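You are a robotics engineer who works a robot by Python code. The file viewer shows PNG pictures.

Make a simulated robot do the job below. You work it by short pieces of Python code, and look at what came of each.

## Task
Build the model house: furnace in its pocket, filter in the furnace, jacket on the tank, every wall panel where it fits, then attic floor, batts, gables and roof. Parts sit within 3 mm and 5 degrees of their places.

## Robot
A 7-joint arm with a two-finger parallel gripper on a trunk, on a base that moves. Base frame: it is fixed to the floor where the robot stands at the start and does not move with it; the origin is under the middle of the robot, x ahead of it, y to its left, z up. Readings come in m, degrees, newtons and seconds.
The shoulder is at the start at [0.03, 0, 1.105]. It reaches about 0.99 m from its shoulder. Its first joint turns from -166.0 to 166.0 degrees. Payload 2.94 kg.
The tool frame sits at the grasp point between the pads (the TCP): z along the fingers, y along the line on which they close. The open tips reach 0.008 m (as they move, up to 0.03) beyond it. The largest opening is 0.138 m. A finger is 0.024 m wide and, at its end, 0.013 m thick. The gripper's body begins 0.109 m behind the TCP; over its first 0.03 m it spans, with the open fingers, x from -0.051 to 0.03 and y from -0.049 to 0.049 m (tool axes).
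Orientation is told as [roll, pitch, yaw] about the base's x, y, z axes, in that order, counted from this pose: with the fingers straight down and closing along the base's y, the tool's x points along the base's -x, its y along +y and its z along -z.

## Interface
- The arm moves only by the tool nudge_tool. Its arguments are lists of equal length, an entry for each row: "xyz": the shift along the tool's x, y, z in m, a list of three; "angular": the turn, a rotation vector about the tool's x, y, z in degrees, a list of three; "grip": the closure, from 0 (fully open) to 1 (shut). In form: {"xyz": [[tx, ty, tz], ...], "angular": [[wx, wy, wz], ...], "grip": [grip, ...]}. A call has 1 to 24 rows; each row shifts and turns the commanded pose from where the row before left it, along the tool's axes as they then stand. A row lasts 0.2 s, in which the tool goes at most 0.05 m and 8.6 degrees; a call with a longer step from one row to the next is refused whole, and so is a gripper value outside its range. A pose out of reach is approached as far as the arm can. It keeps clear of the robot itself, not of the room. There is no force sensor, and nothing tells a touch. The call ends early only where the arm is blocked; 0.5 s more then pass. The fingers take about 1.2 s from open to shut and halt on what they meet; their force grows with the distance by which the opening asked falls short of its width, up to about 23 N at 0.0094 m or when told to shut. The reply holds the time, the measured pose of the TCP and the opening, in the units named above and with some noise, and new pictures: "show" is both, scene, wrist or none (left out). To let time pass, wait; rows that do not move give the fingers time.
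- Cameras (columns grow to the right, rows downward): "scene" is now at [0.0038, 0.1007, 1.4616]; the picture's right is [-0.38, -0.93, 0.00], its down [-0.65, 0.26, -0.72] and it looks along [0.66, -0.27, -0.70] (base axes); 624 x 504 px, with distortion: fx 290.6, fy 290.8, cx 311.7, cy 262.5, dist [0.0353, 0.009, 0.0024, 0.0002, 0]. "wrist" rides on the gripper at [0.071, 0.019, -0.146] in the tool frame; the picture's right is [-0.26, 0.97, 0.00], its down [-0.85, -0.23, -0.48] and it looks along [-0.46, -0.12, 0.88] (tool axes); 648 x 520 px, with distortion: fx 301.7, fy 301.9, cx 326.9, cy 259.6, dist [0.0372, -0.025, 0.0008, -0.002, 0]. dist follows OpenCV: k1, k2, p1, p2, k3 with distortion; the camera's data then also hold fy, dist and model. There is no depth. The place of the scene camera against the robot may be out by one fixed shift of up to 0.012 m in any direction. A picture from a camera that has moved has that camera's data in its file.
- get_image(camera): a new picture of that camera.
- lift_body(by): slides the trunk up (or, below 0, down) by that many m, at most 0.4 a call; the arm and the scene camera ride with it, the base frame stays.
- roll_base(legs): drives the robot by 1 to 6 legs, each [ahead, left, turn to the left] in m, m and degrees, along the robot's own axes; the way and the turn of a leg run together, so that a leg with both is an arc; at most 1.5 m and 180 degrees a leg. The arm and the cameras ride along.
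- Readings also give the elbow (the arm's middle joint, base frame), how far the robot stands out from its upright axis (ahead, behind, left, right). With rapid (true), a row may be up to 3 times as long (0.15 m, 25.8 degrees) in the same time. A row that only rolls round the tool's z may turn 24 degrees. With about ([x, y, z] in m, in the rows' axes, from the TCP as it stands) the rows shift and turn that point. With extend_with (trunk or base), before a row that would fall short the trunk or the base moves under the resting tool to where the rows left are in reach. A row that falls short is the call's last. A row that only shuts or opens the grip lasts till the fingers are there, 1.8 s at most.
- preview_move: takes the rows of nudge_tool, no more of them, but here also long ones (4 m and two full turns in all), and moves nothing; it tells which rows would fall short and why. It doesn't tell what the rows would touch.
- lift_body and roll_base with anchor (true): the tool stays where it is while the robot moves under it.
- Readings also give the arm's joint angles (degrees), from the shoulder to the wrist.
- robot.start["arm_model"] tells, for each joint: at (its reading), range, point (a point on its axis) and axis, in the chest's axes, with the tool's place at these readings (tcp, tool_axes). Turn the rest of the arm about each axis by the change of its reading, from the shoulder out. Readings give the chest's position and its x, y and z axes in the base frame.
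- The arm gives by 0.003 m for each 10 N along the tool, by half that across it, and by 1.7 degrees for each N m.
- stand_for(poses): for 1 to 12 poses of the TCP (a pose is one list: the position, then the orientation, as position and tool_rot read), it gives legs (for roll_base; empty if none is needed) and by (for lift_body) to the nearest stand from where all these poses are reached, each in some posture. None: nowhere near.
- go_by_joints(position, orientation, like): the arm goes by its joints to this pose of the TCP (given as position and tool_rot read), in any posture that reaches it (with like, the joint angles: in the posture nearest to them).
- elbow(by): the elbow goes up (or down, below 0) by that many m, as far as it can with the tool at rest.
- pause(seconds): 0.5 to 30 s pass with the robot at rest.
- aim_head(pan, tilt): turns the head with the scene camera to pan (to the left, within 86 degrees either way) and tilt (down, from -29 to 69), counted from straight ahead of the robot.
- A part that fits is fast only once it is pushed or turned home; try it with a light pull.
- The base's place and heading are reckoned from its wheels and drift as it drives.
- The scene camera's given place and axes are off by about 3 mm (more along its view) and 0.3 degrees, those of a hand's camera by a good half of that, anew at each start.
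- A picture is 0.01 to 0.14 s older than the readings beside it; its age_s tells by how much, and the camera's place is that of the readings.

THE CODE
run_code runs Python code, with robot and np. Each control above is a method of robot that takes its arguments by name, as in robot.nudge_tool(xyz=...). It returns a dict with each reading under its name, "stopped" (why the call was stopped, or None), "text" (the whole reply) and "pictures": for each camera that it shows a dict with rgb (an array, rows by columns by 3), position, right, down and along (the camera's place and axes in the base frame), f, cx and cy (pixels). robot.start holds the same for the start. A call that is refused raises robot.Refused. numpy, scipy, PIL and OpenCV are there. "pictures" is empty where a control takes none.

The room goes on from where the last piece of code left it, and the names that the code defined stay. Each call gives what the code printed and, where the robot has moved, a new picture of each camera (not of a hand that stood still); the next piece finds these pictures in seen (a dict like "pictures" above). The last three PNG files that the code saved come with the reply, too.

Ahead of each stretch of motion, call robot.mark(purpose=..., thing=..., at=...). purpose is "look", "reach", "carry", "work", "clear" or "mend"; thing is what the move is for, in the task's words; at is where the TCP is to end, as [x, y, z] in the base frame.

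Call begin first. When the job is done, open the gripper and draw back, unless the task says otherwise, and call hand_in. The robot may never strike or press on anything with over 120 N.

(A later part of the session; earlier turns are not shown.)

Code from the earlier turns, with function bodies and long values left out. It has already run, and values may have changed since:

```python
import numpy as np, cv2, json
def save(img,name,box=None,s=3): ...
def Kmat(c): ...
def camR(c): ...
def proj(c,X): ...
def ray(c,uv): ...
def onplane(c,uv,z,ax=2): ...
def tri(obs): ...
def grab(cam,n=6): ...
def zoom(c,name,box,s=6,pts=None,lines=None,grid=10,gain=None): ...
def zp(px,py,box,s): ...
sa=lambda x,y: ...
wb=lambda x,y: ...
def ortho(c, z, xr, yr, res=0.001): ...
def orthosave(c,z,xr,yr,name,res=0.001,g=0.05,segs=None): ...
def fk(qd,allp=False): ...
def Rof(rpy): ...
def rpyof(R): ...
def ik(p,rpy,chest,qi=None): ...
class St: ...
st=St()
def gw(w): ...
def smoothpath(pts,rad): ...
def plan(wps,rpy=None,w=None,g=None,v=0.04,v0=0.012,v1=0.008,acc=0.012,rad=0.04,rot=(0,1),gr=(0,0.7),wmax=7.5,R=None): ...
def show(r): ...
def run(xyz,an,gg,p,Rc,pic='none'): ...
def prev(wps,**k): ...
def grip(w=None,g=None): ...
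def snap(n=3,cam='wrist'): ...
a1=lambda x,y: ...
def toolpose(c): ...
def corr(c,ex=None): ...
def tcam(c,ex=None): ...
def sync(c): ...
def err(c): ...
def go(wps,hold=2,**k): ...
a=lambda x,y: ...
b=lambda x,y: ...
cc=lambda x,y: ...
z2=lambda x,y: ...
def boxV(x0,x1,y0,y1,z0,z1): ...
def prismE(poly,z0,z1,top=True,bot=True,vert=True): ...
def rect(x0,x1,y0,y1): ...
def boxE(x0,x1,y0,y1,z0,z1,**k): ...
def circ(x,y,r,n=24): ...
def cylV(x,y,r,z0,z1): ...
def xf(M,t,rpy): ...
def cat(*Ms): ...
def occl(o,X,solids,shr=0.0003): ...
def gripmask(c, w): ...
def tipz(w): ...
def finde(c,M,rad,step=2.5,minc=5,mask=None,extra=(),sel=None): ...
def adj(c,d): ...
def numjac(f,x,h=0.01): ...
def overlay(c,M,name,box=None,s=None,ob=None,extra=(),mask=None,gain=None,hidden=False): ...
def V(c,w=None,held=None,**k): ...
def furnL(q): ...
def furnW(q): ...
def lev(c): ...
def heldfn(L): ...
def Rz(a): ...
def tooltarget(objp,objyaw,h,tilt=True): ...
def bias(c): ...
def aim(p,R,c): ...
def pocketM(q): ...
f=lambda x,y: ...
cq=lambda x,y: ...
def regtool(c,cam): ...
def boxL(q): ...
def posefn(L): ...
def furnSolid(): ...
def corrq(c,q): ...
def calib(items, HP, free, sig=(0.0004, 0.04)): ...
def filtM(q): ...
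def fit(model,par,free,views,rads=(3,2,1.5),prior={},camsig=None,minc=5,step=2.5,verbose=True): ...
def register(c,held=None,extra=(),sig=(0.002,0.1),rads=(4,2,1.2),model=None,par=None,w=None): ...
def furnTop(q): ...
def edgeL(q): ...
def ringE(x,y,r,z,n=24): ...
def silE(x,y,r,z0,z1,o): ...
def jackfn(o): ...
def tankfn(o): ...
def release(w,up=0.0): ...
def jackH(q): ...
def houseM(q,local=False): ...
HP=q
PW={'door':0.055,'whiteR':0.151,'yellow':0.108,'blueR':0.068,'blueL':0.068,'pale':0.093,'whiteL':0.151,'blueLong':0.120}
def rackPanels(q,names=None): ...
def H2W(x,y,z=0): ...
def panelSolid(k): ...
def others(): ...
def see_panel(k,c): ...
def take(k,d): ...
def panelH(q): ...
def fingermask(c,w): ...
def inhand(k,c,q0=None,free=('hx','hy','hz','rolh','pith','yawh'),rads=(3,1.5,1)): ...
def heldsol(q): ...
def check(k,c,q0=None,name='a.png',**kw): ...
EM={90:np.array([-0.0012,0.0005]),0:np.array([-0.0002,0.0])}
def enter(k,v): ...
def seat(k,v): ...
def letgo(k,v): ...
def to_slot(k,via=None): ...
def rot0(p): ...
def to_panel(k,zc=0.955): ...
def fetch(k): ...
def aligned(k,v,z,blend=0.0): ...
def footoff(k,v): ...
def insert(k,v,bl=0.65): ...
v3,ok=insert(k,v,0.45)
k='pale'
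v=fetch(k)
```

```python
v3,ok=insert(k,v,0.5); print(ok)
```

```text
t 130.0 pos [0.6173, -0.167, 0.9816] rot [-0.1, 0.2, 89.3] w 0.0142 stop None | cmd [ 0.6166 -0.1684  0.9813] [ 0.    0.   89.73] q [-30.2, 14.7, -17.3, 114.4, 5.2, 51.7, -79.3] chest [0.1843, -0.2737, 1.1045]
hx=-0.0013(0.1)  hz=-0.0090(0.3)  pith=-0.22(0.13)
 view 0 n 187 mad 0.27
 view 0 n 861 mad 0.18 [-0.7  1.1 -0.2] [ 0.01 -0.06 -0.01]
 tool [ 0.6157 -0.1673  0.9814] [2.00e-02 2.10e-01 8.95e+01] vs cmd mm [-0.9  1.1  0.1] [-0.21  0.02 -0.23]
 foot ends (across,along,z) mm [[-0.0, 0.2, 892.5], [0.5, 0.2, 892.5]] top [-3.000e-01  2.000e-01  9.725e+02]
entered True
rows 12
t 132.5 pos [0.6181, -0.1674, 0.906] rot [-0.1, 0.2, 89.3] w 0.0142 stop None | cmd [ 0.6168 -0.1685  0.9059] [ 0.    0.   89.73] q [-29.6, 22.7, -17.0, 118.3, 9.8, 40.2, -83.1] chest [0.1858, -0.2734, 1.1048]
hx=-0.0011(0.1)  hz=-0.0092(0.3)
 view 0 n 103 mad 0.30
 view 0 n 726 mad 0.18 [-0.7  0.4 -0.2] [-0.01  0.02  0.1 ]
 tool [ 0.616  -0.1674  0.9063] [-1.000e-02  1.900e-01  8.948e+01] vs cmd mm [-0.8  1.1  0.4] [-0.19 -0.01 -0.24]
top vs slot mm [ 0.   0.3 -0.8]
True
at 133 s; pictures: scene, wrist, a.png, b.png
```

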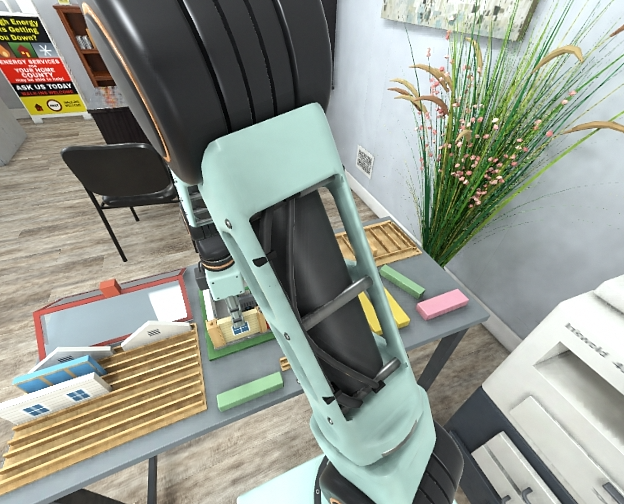

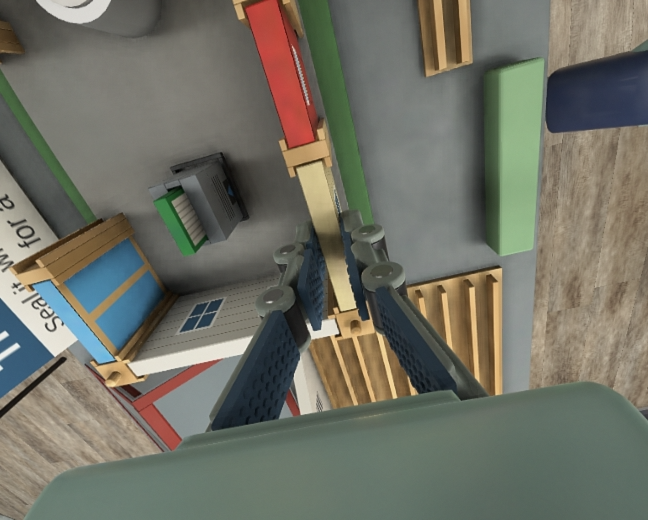

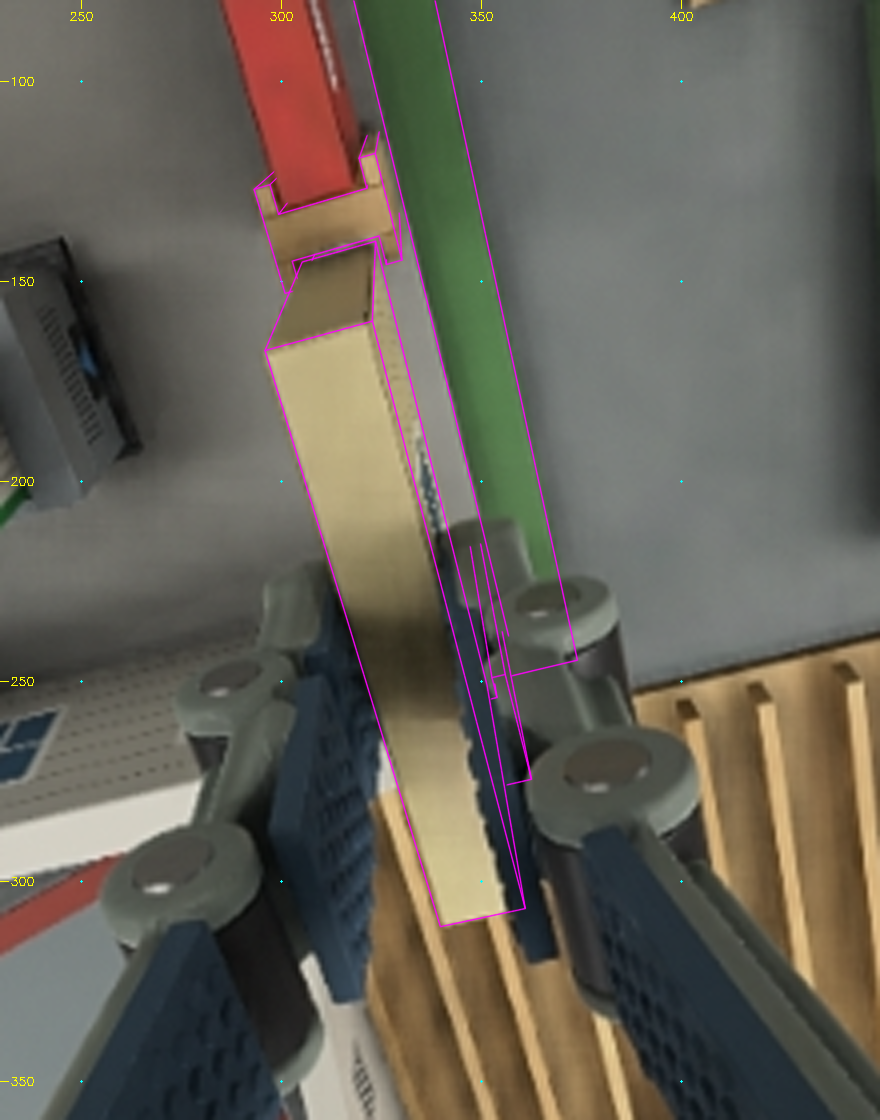

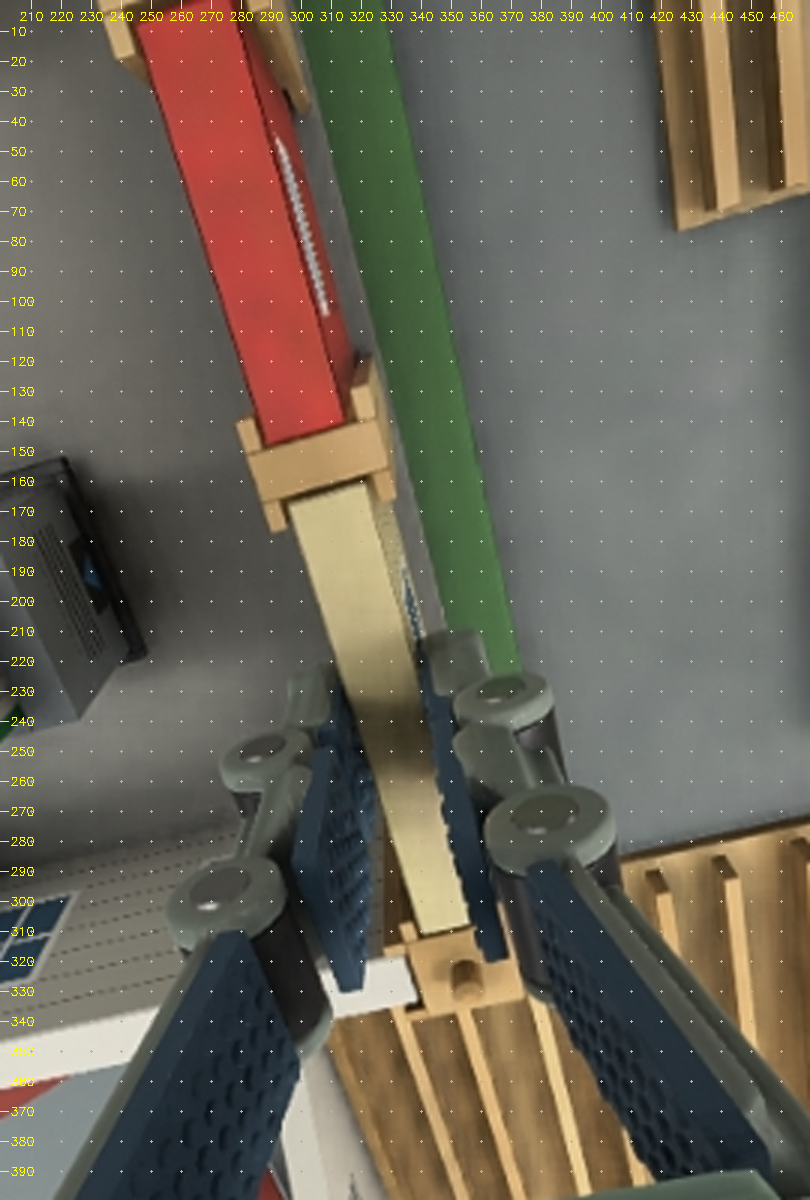

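```python
EM[90]=np.array([-0.0013,0.0007])
letgo(k,v3)
k='blueLong'; v=fetch(k)
overlay(lev(v['raw']),panelH(v['q']),'b.png',(270,100,380,340),5,gain=0.8)
```

```text
t 133.1 pos [0.6181, -0.1673, 0.9061] rot [-0.1, 0.2, 89.9] w 0.0271 stop None | cmd [ 0.6168 -0.1685  0.9059] [ 0.    0.   89.73] q [-29.5, 22.7, -16.9, 118.3, 9.7, 40.2, -83.6] chest [0.1857, -0.2734, 1.1048]
rows 15
t 136.2 pos [0.6439, 0.1947, 0.9303] rot [0.0, 0.1, 89.5] w 0.0271 stop None | cmd [0.6448 0.194  0.93  ] [ 0.    0.   89.42] q [-53.1, 51.2, -10.7, 62.2, 8.8, 67.3, -46.5] chest [0.1855, -0.2743, 1.1053]
tool [0.644  0.1957 0.9293] [-1.200e-01  7.000e-02  8.942e+01] err mm [-0.7  1.7 -0.7] deg [-0.07 -0.12  0.  ]
dx=0.0007(0.0)  dy=0.0006(0.1)  dz=-0.0011(0.3)
 view 0 n 241 mad 0.19
x_blueLong=0.6433(0.0)  y_blueLong=0.1951(0.1)
 view 0 n 234 mad 0.19
panel top [0.644  0.1957 0.8848] delta mm [ -0.1  -0.  -36.5]
rows 6
t 137.7 pos [0.6442, 0.1944, 0.8937] rot [0.0, 0.0, 89.5] w 0.0271 stop None | cmd [0.6447 0.194  0.8935] [ 0.    0.   89.42] q [-52.8, 53.6, -10.0, 63.7, 8.9, 63.3, -46.7] chest [0.1855, -0.2743, 1.1053]
t 138.5 pos [0.6442, 0.1945, 0.8938] rot [0.0, 0.0, 89.5] w 0.0137 stop None | cmd [0.6447 0.194  0.8935] [ 0.    0.   89.42] q [-52.8, 53.6, -10.0, 63.8, 8.9, 63.3, -46.7] chest [0.1855, -0.2743, 1.1053]
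rows 22
t 143.0 pos [0.7927, -0.2624, 0.9972] rot [-0.1, 0.0, 89.5] w 0.0137 stop None | cmd [ 0.7916 -0.2628  0.996 ] [ 0.    0.   89.42] q [-12.5, 37.4, -17.8, 76.6, 11.5, 67.5, -95.7] chest [0.1856, -0.2743, 1.1049]
hx=-0.0001(0.1)  hy=-0.0003(0.1)  hz=-0.0077(0.4)  rolh=0.28(0.08)  pith=0.14(0.14)  yawh=-0.01(0.07)
 view 0 n 229 mad 0.19
 view 0 n 420 mad 0.20 [-1.7  0.8 -0.4] [0.03 0.01 0.05]
 tool [ 0.791  -0.2616  0.9972] [-1.100e-01  1.000e-02  8.942e+01] vs cmd mm [-0.6  1.1  1.2] [-0.01 -0.11  0.  ]
 foot ends (across,along,z) mm [[0.8, 0.1, 909.7], [0.8, 0.1, 909.3]] top [1.100e+00 3.000e-01 9.895e+02]
at 143 s; pictures: scene, wrist, a.png, b.png
```

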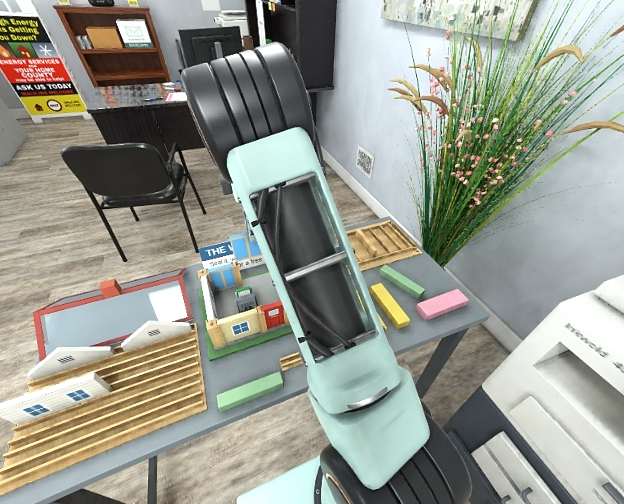

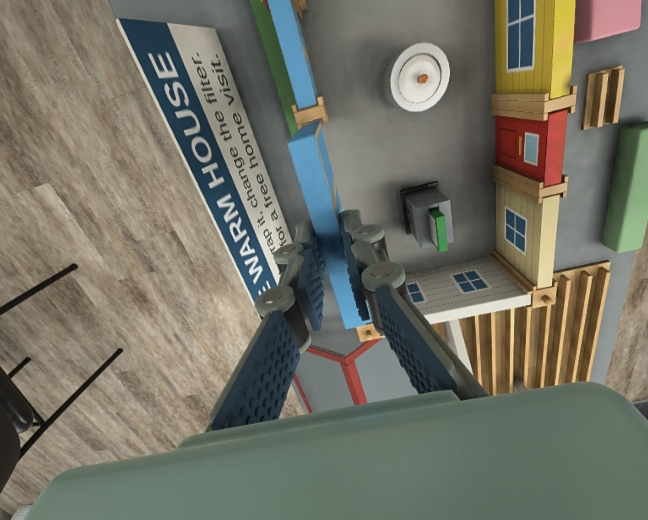

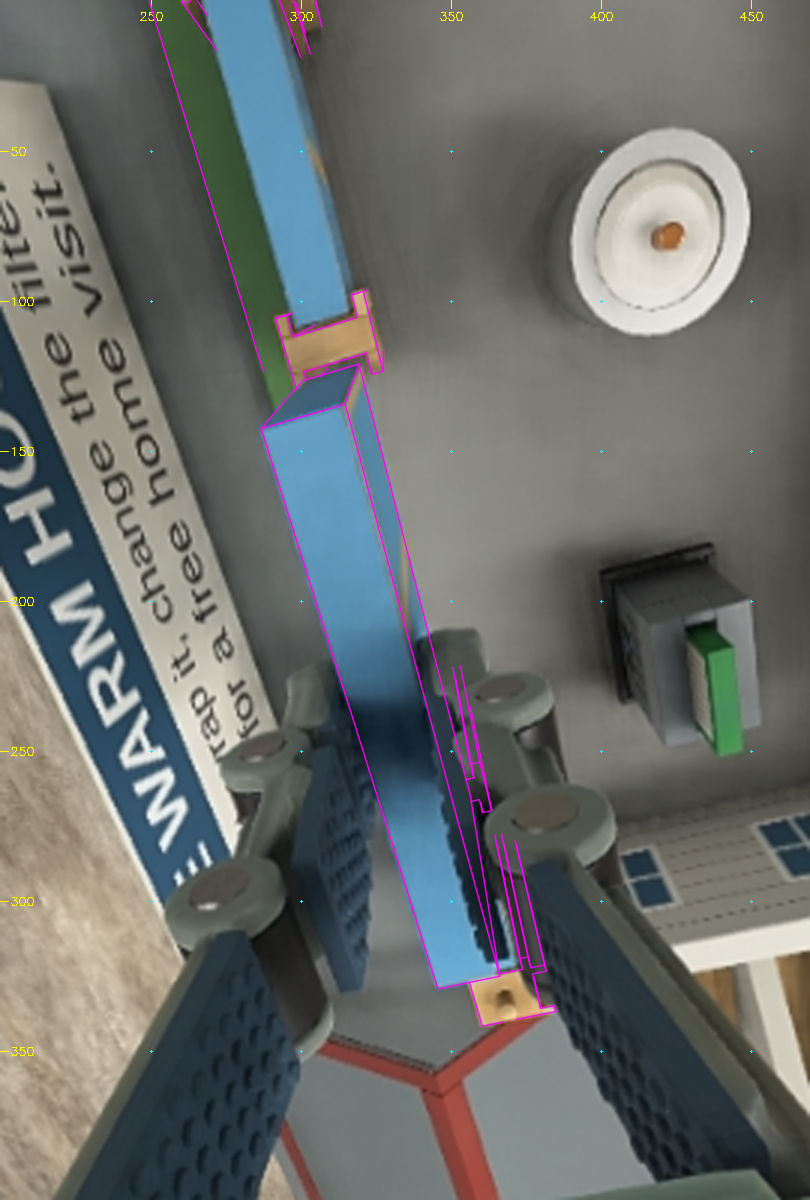

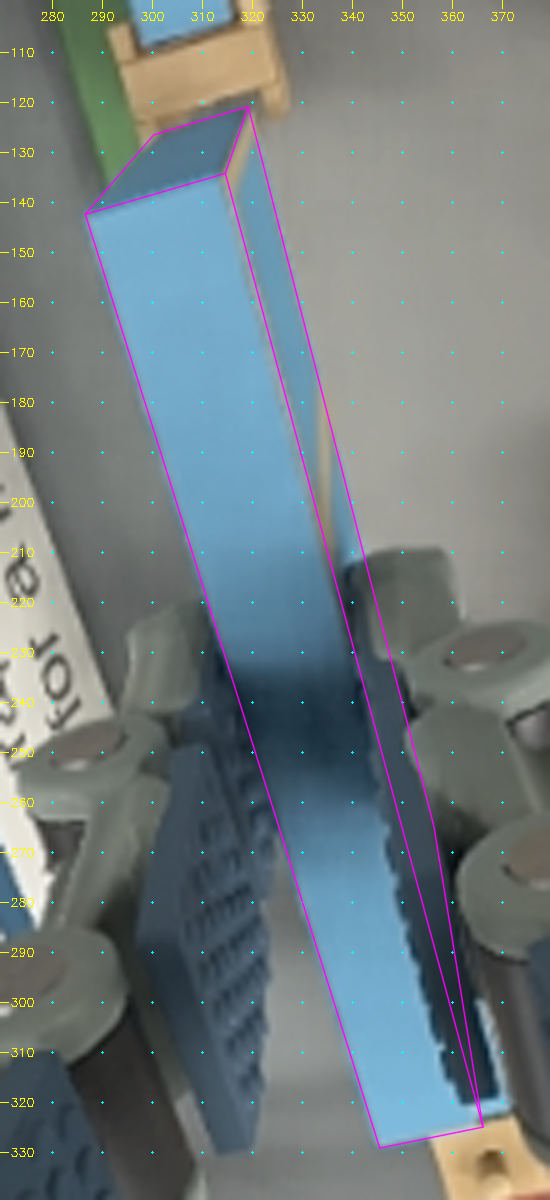

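```python
v3,ok=insert(k,v,0.5); print(ok)
```

```text
t 144.5 pos [0.7907, -0.2623, 0.9801] rot [0.0, 0.0, 89.5] w 0.0137 stop None | cmd [ 0.7911 -0.2627  0.9798] [ 0.    0.   89.42] q [-12.3, 38.1, -17.4, 78.3, 11.7, 65.2, -95.9] chest [0.1856, -0.2744, 1.1049]
hx=-0.0001(0.1)  hz=-0.0076(0.2)  pith=0.23(0.13)
 view 0 n 229 mad 0.28
 view 0 n 434 mad 0.21 [-2.5  1.1 -0.6] [ 0.1  -0.01  0.06]
 tool [ 0.7895 -0.2619  0.9805] [-9.000e-02  5.000e-02  8.941e+01] vs cmd mm [-1.7  0.7  0.7] [-0.05 -0.09 -0.01]
 foot ends (across,along,z) mm [[-0.8, -0.4, 893.2], [-0.7, -0.4, 892.6]] top [-5.000e-01 -0.000e+00  9.729e+02]
entered True
rows 12
t 147.0 pos [0.7918, -0.2613, 0.9061] rot [0.0, 0.1, 89.5] w 0.0137 stop None | cmd [ 0.7917 -0.2625  0.904 ] [ 0.    0.   89.42] q [-11.2, 43.5, -15.3, 81.8, 12.6, 56.2, -96.6] chest [0.1853, -0.2745, 1.105]
hx=-0.0002(0.1)  hz=-0.0073(0.3)
 view 0 n 150 mad 0.19
 view 0 n 581 mad 0.22 [-1.   0.3  0.3] [ 0.02  0.06 -0.  ]
 tool [ 0.7907 -0.2619  0.9054] [-2.000e-01  5.000e-02  8.942e+01] vs cmd mm [-1.   0.7  1.5] [-0.05 -0.19 -0.  ]
top vs slot mm [ 0.7 -0.   0.3]
True
at 147 s; pictures: scene, wrist, a.png, b.png
```

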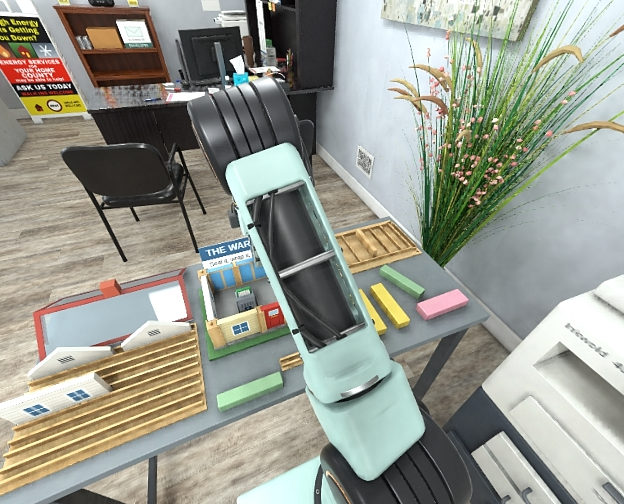

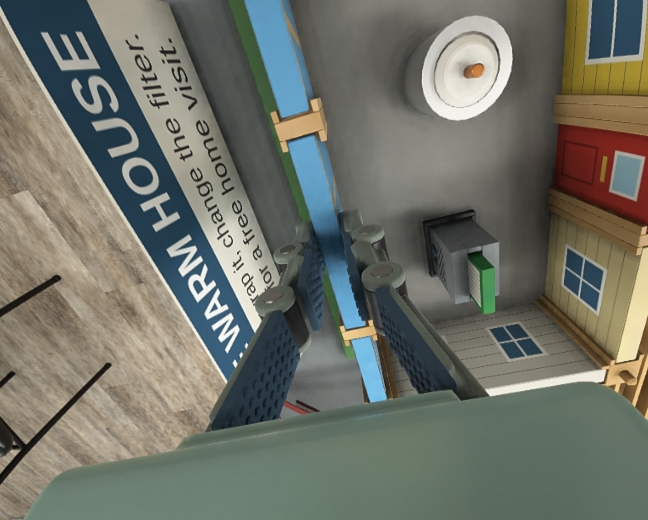

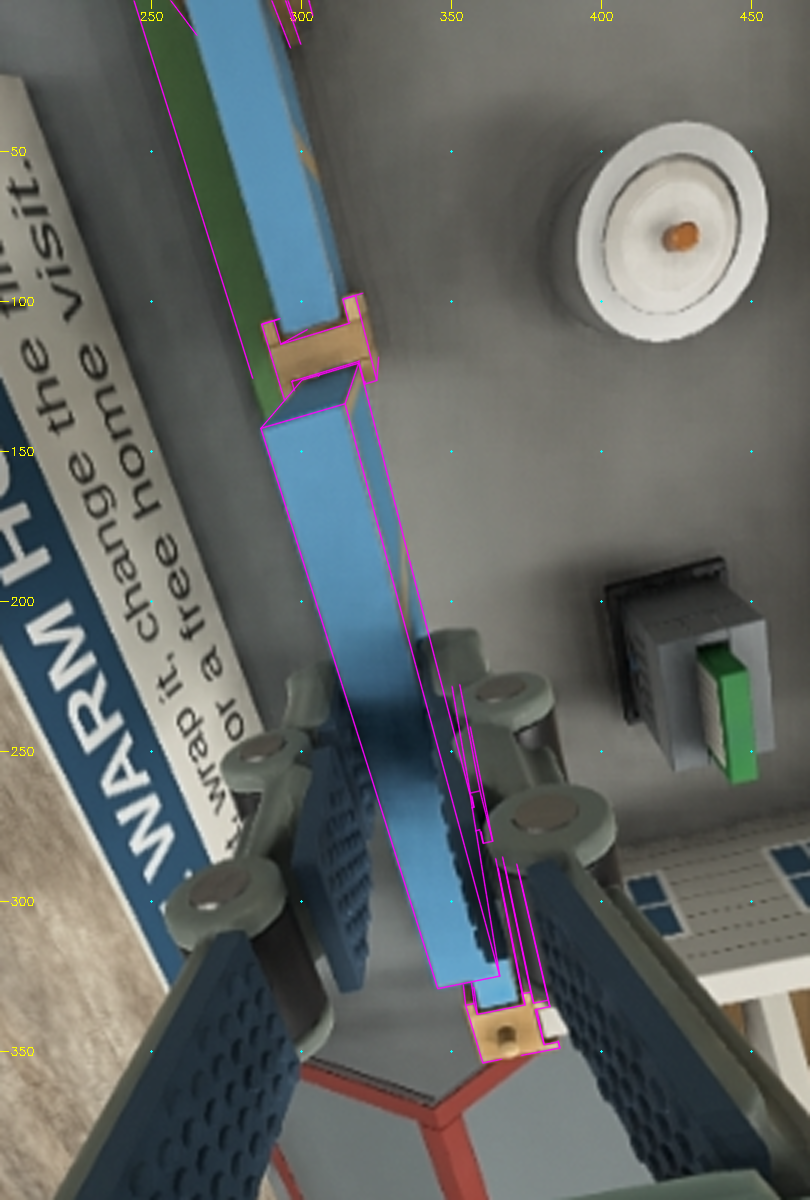

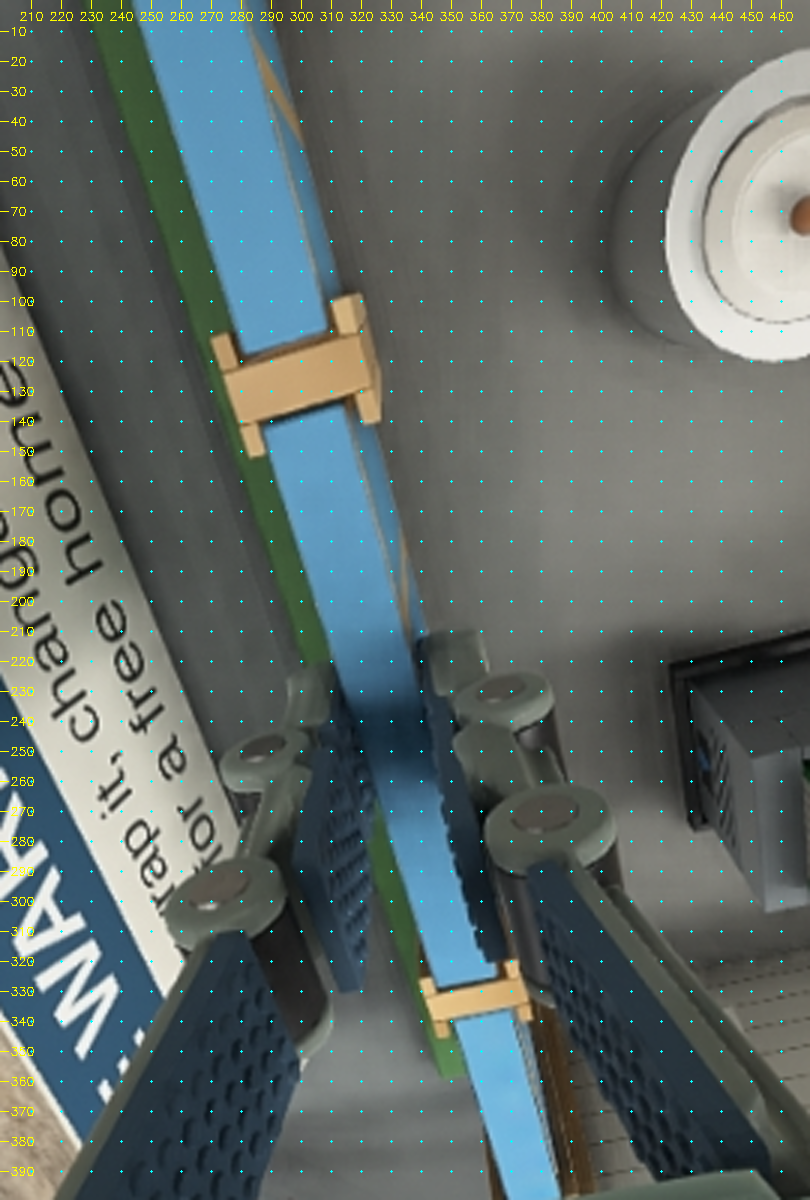

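```python
letgo(k,v3)
k='whiteL'; v=fetch(k)
overlay(lev(v['raw']),panelH(v['q']),'b.png',(260,70,385,355),4,gain=0.8)
```

```text
t 147.6 pos [0.7911, -0.2614, 0.9054] rot [0.0, 0.0, 89.6] w 0.0273 stop None | cmd [ 0.7917 -0.2625  0.904 ] [ 0.    0.   89.42] q [-11.2, 43.5, -15.3, 81.9, 12.6, 56.1, -96.6] chest [0.1855, -0.2744, 1.1049]
rows 18
t 151.4 pos [0.5982, 0.1957, 0.9308] rot [0.0, 0.0, 89.5] w 0.0273 stop None | cmd [0.5992 0.1949 0.93  ] [ 0.    0.   89.42] q [-58.3, 45.9, -12.6, 72.2, 10.0, 62.9, -44.6] chest [0.1855, -0.2744, 1.105]
tool [0.5979 0.1962 0.9312] [-0.09  0.1  89.54] err mm [-1.3  1.3  1.2] deg [-0.1  -0.09  0.12]
dx=-0.0000(0.1)  dy=0.0002(0.1)  dz=0.0000(0.4)
 view 0 n 162 mad 0.23
x_whiteL=0.5977(0.0)  y_whiteL=0.1955(0.1)
 view 0 n 270 mad 0.23
panel top [0.5977 0.1957 0.8859] delta mm [ -0.2  -0.5 -37.3]
rows 6
t 152.6 pos [0.599, 0.1959, 0.8933] rot [0.0, 0.1, 89.5] w 0.0273 stop None | cmd [0.599  0.1945 0.8927] [ 0.    0.   89.42] q [-57.8, 48.6, -11.8, 73.6, 10.2, 58.7, -44.9] chest [0.1855, -0.2743, 1.105]
t 153.4 pos [0.5997, 0.1966, 0.8941] rot [0.0, 0.1, 89.5] w 0.014 stop None | cmd [0.599  0.1945 0.8927] [ 0.    0.   89.42] q [-57.8, 48.6, -11.8, 73.7, 10.1, 58.8, -44.8] chest [0.1855, -0.2744, 1.105]
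rows 25
t 158.6 pos [0.703, -0.4089, 0.9968] rot [0.1, -0.3, -0.6] w 0.014 stop None | cmd [ 0.7012 -0.4112  0.996 ] [ 0.    0.   -0.58] q [-14.2, 30.9, -40.7, 94.8, 22.3, 62.5, -32.3] chest [0.1856, -0.2744, 1.1054]
hx=-0.0001(0.1)  hy=-0.0005(0.1)  hz=-0.0105(0.7)  rolh=0.60(0.07)  pith=-0.13(0.20)  yawh=0.07(0.05)
 view 0 n 279 mad 0.14
 view 0 n 562 mad 0.30 [-0.4  0.6 -1.1] [ 0.01 -0.11 -0.06]
 tool [ 0.7026 -0.4099  0.9962] [ 0.15 -0.44 -0.59] vs cmd mm [1.4 1.3 0.2] [ 0.14 -0.44 -0.01]
 foot ends (across,along,z) mm [[1.8, -2.1, 904.9], [2.0, -2.1, 906.4]] top [ 9.000e-01 -1.300e+00  9.857e+02]
at 159 s; pictures: scene, wrist, a.png, b.png
```

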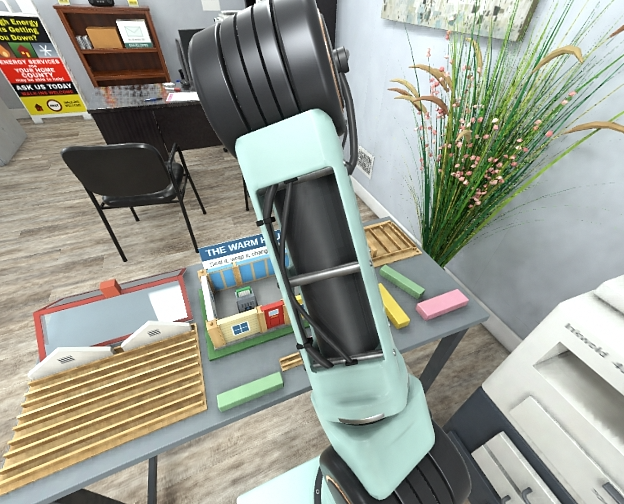

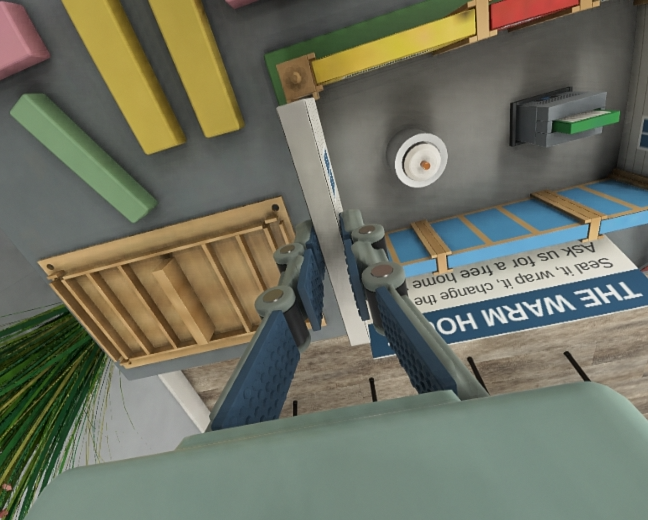

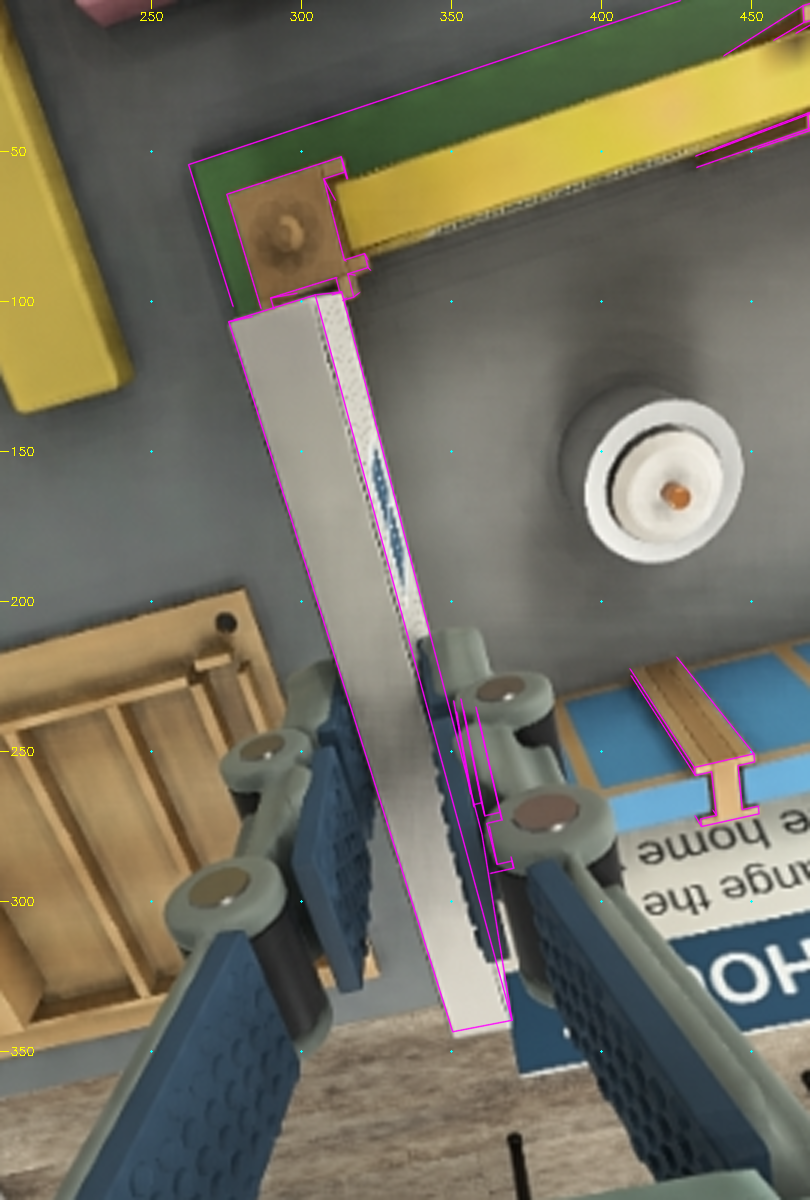

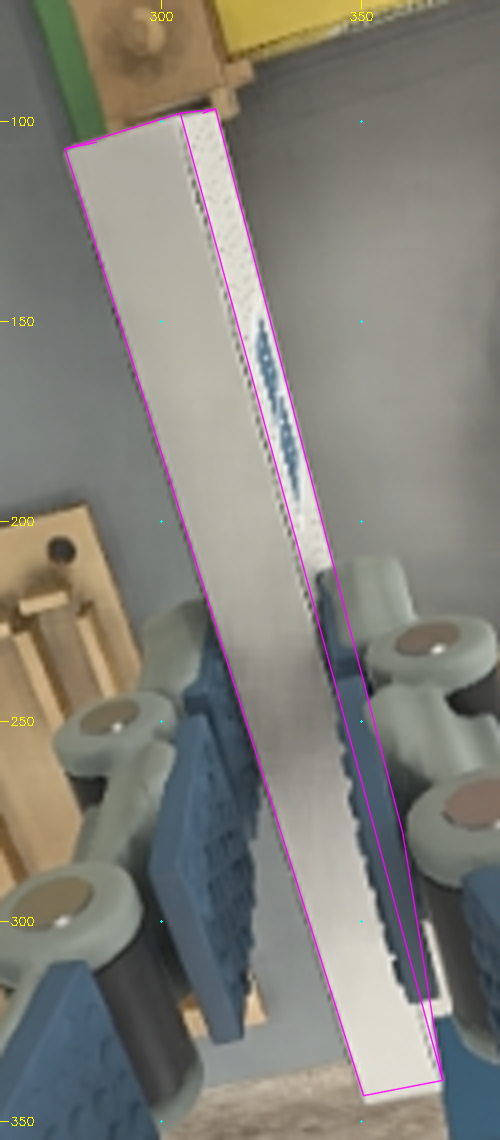

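```python
c=v['raw']
def inhand(k,c,q0=None,free=('hx','hy','hz','rolh','pith','yawh'),rads=(3,1.5,1)):
    q=q0 or dict(w=PW[k],T=0.0139,H=0.08,hx=0,hy=-0.0003,hz=-0.008,rolh=0,pith=0,yawh=0)
    m=fingermask(c,0.014)
    if PW[k]>0.14: m[335:352,345:372]=0
    q,_,_=fit(panelH,q,list(free),[dict(c=lev(c),mask=m)],rads=rads,step=1.5,minc=3,prior=dict(hx=0.002,hy=0.0005,hz=0.0005,rolh=0.3,pith=0.2,yawh=0.3,H=0.001))
    return q
v=check(k,c,dict(v['q'],hz=-0.008,pith=0.1),rads=(1.5,1))
overlay(lev(c),panelH(v['q']),'b.png',(260,60,340,130),12,gain=0.8)
overlay(v['c'],houseM(HP),'c.png',(240,0,648,300),3.5,extra=others())
```

```text
hx=-0.0001(0.1)  hy=-0.0002(0.1)  hz=-0.0084(0.3)  rolh=0.52(0.07)  pith=-0.09(0.14)  yawh=0.10(0.05)
 view 0 n 301 mad 0.21
 view 0 n 562 mad 0.30 [-0.4  0.6 -1.1] [ 0.01 -0.11 -0.06]
 tool [ 0.7026 -0.4099  0.9962] [ 0.15 -0.44 -0.59] vs cmd mm [1.4 1.3 0.2] [ 0.14 -0.44 -0.01]
 foot ends (across,along,z) mm [[1.9, -2.0, 907.1], [2.2, -2.0, 908.5]] top [  1.1  -1.3 987.8]
at 159 s; pictures: a.png, b.png, c.png
```

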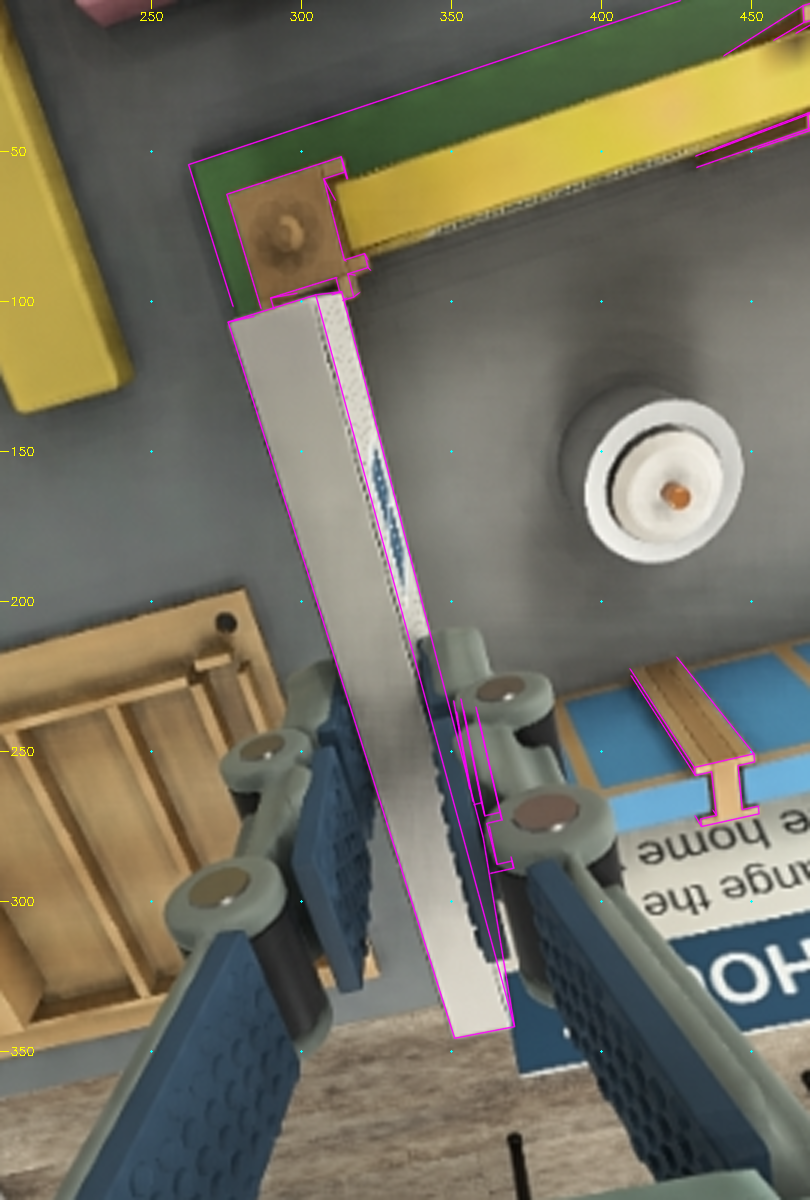

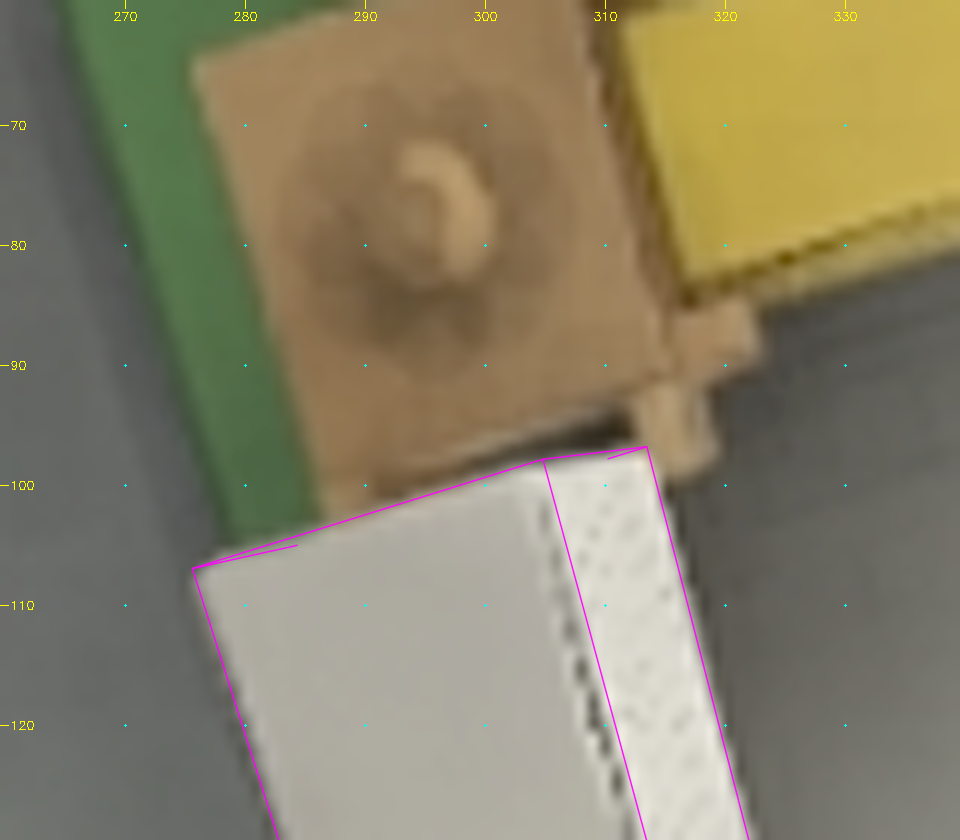

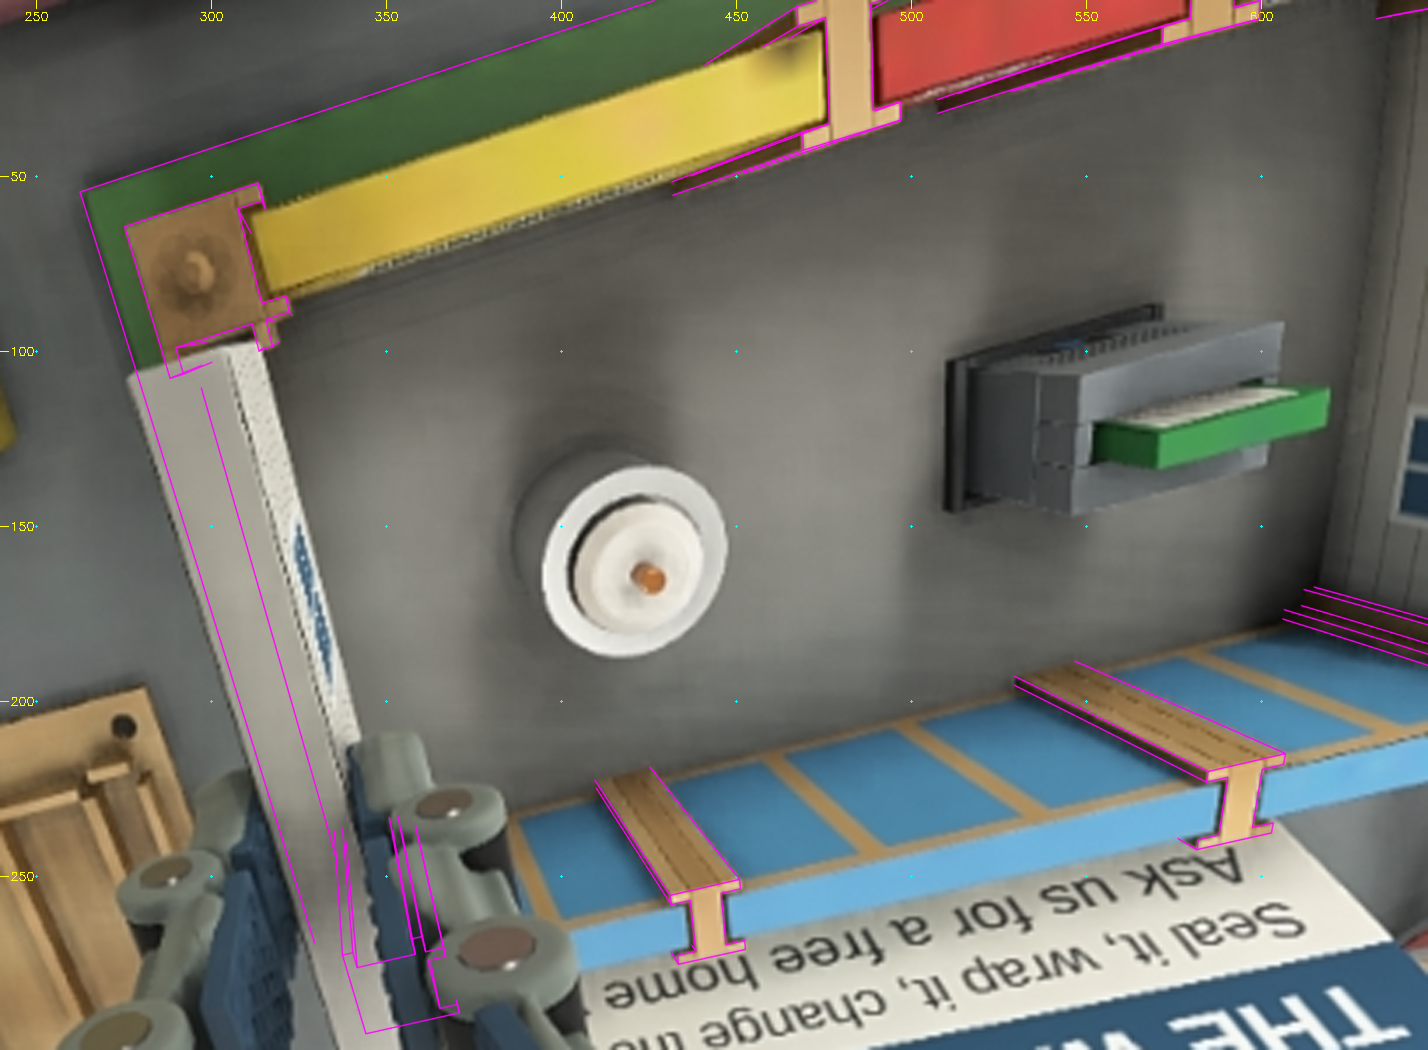

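```python
v3,ok=insert(k,v,0.4); print(ok)
```

```text
rows 5
t 159.7 pos [0.7017, -0.4114, 0.9909] rot [0.1, -0.3, -0.6] w 0.014 stop None | cmd [ 0.6997 -0.4127  0.9895] [ 0.    0.   -0.58] q [-13.9, 31.0, -40.4, 95.6, 22.6, 61.5, -32.9] chest [0.1856, -0.2744, 1.1054]
hx=-0.0001(0.1)  hz=-0.0086(0.2)  pith=-0.28(0.13)
 view 0 n 300 mad 0.19
 view 0 n 579 mad 0.28 [ 1.1 -1.1 -0.5] [-0.01 -0.15  0.04]
 tool [ 0.7005 -0.4118  0.9901] [ 0.09 -0.43 -0.55] vs cmd mm [0.9 0.9 0.5] [ 0.08 -0.43  0.03]
 foot ends (across,along,z) mm [[-0.2, -0.2, 900.5], [0.2, -0.2, 902.4]] top [-8.000e-01  7.000e-01  9.815e+02]
t 160.8 pos [0.6994, -0.4115, 0.9819] rot [0.1, -0.3, -0.6] w 0.014 stop None | cmd [ 0.6997 -0.4123  0.9814] [ 0.    0.   -0.58] q [-13.7, 31.5, -40.0, 96.4, 23.0, 60.3, -33.2] chest [0.1857, -0.2744, 1.1054]
hx=-0.0001(0.1)  hz=-0.0087(0.2)  pith=-0.39(0.13)
 view 0 n 298 mad 0.16
 view 0 n 576 mad 0.25 [-0.1 -0.1 -1.3] [ 0.01 -0.14  0.02]
 tool [ 0.6998 -0.4113  0.9812] [ 0.12 -0.4  -0.57] vs cmd mm [ 0.   1.  -0.2] [ 0.11 -0.4   0.01]
 foot ends (across,along,z) mm [[0.4, 0.4, 891.5], [0.7, 0.4, 893.5]] top [-3.000e-01  1.500e+00  9.725e+02]
entered True
rows 12
t 163.3 pos [0.7009, -0.4113, 0.9059] rot [0.1, -0.2, -0.6] w 0.014 stop None | cmd [ 0.7005 -0.4124  0.906 ] [ 0.    0.   -0.58] q [-11.5, 38.0, -37.0, 99.9, 28.4, 51.5, -37.2] chest [0.1856, -0.2744, 1.1048]
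hx=0.0004(0.1)  hz=-0.0090(0.2)
 view 0 n 207 mad 0.15
 view 0 n 496 mad 0.25 [-0.7 -1.1 -0. ] [ 0.04 -0.16 -0.  ]
 tool [ 0.7004 -0.4117  0.9057] [ 0.24 -0.36 -0.58] vs cmd mm [-0.1  0.7 -0.2] [ 0.24 -0.36  0.  ]
top vs slot mm [-0.7  0.4 -1.1]
True
at 163 s; pictures: scene, wrist, a.png, b.png
```

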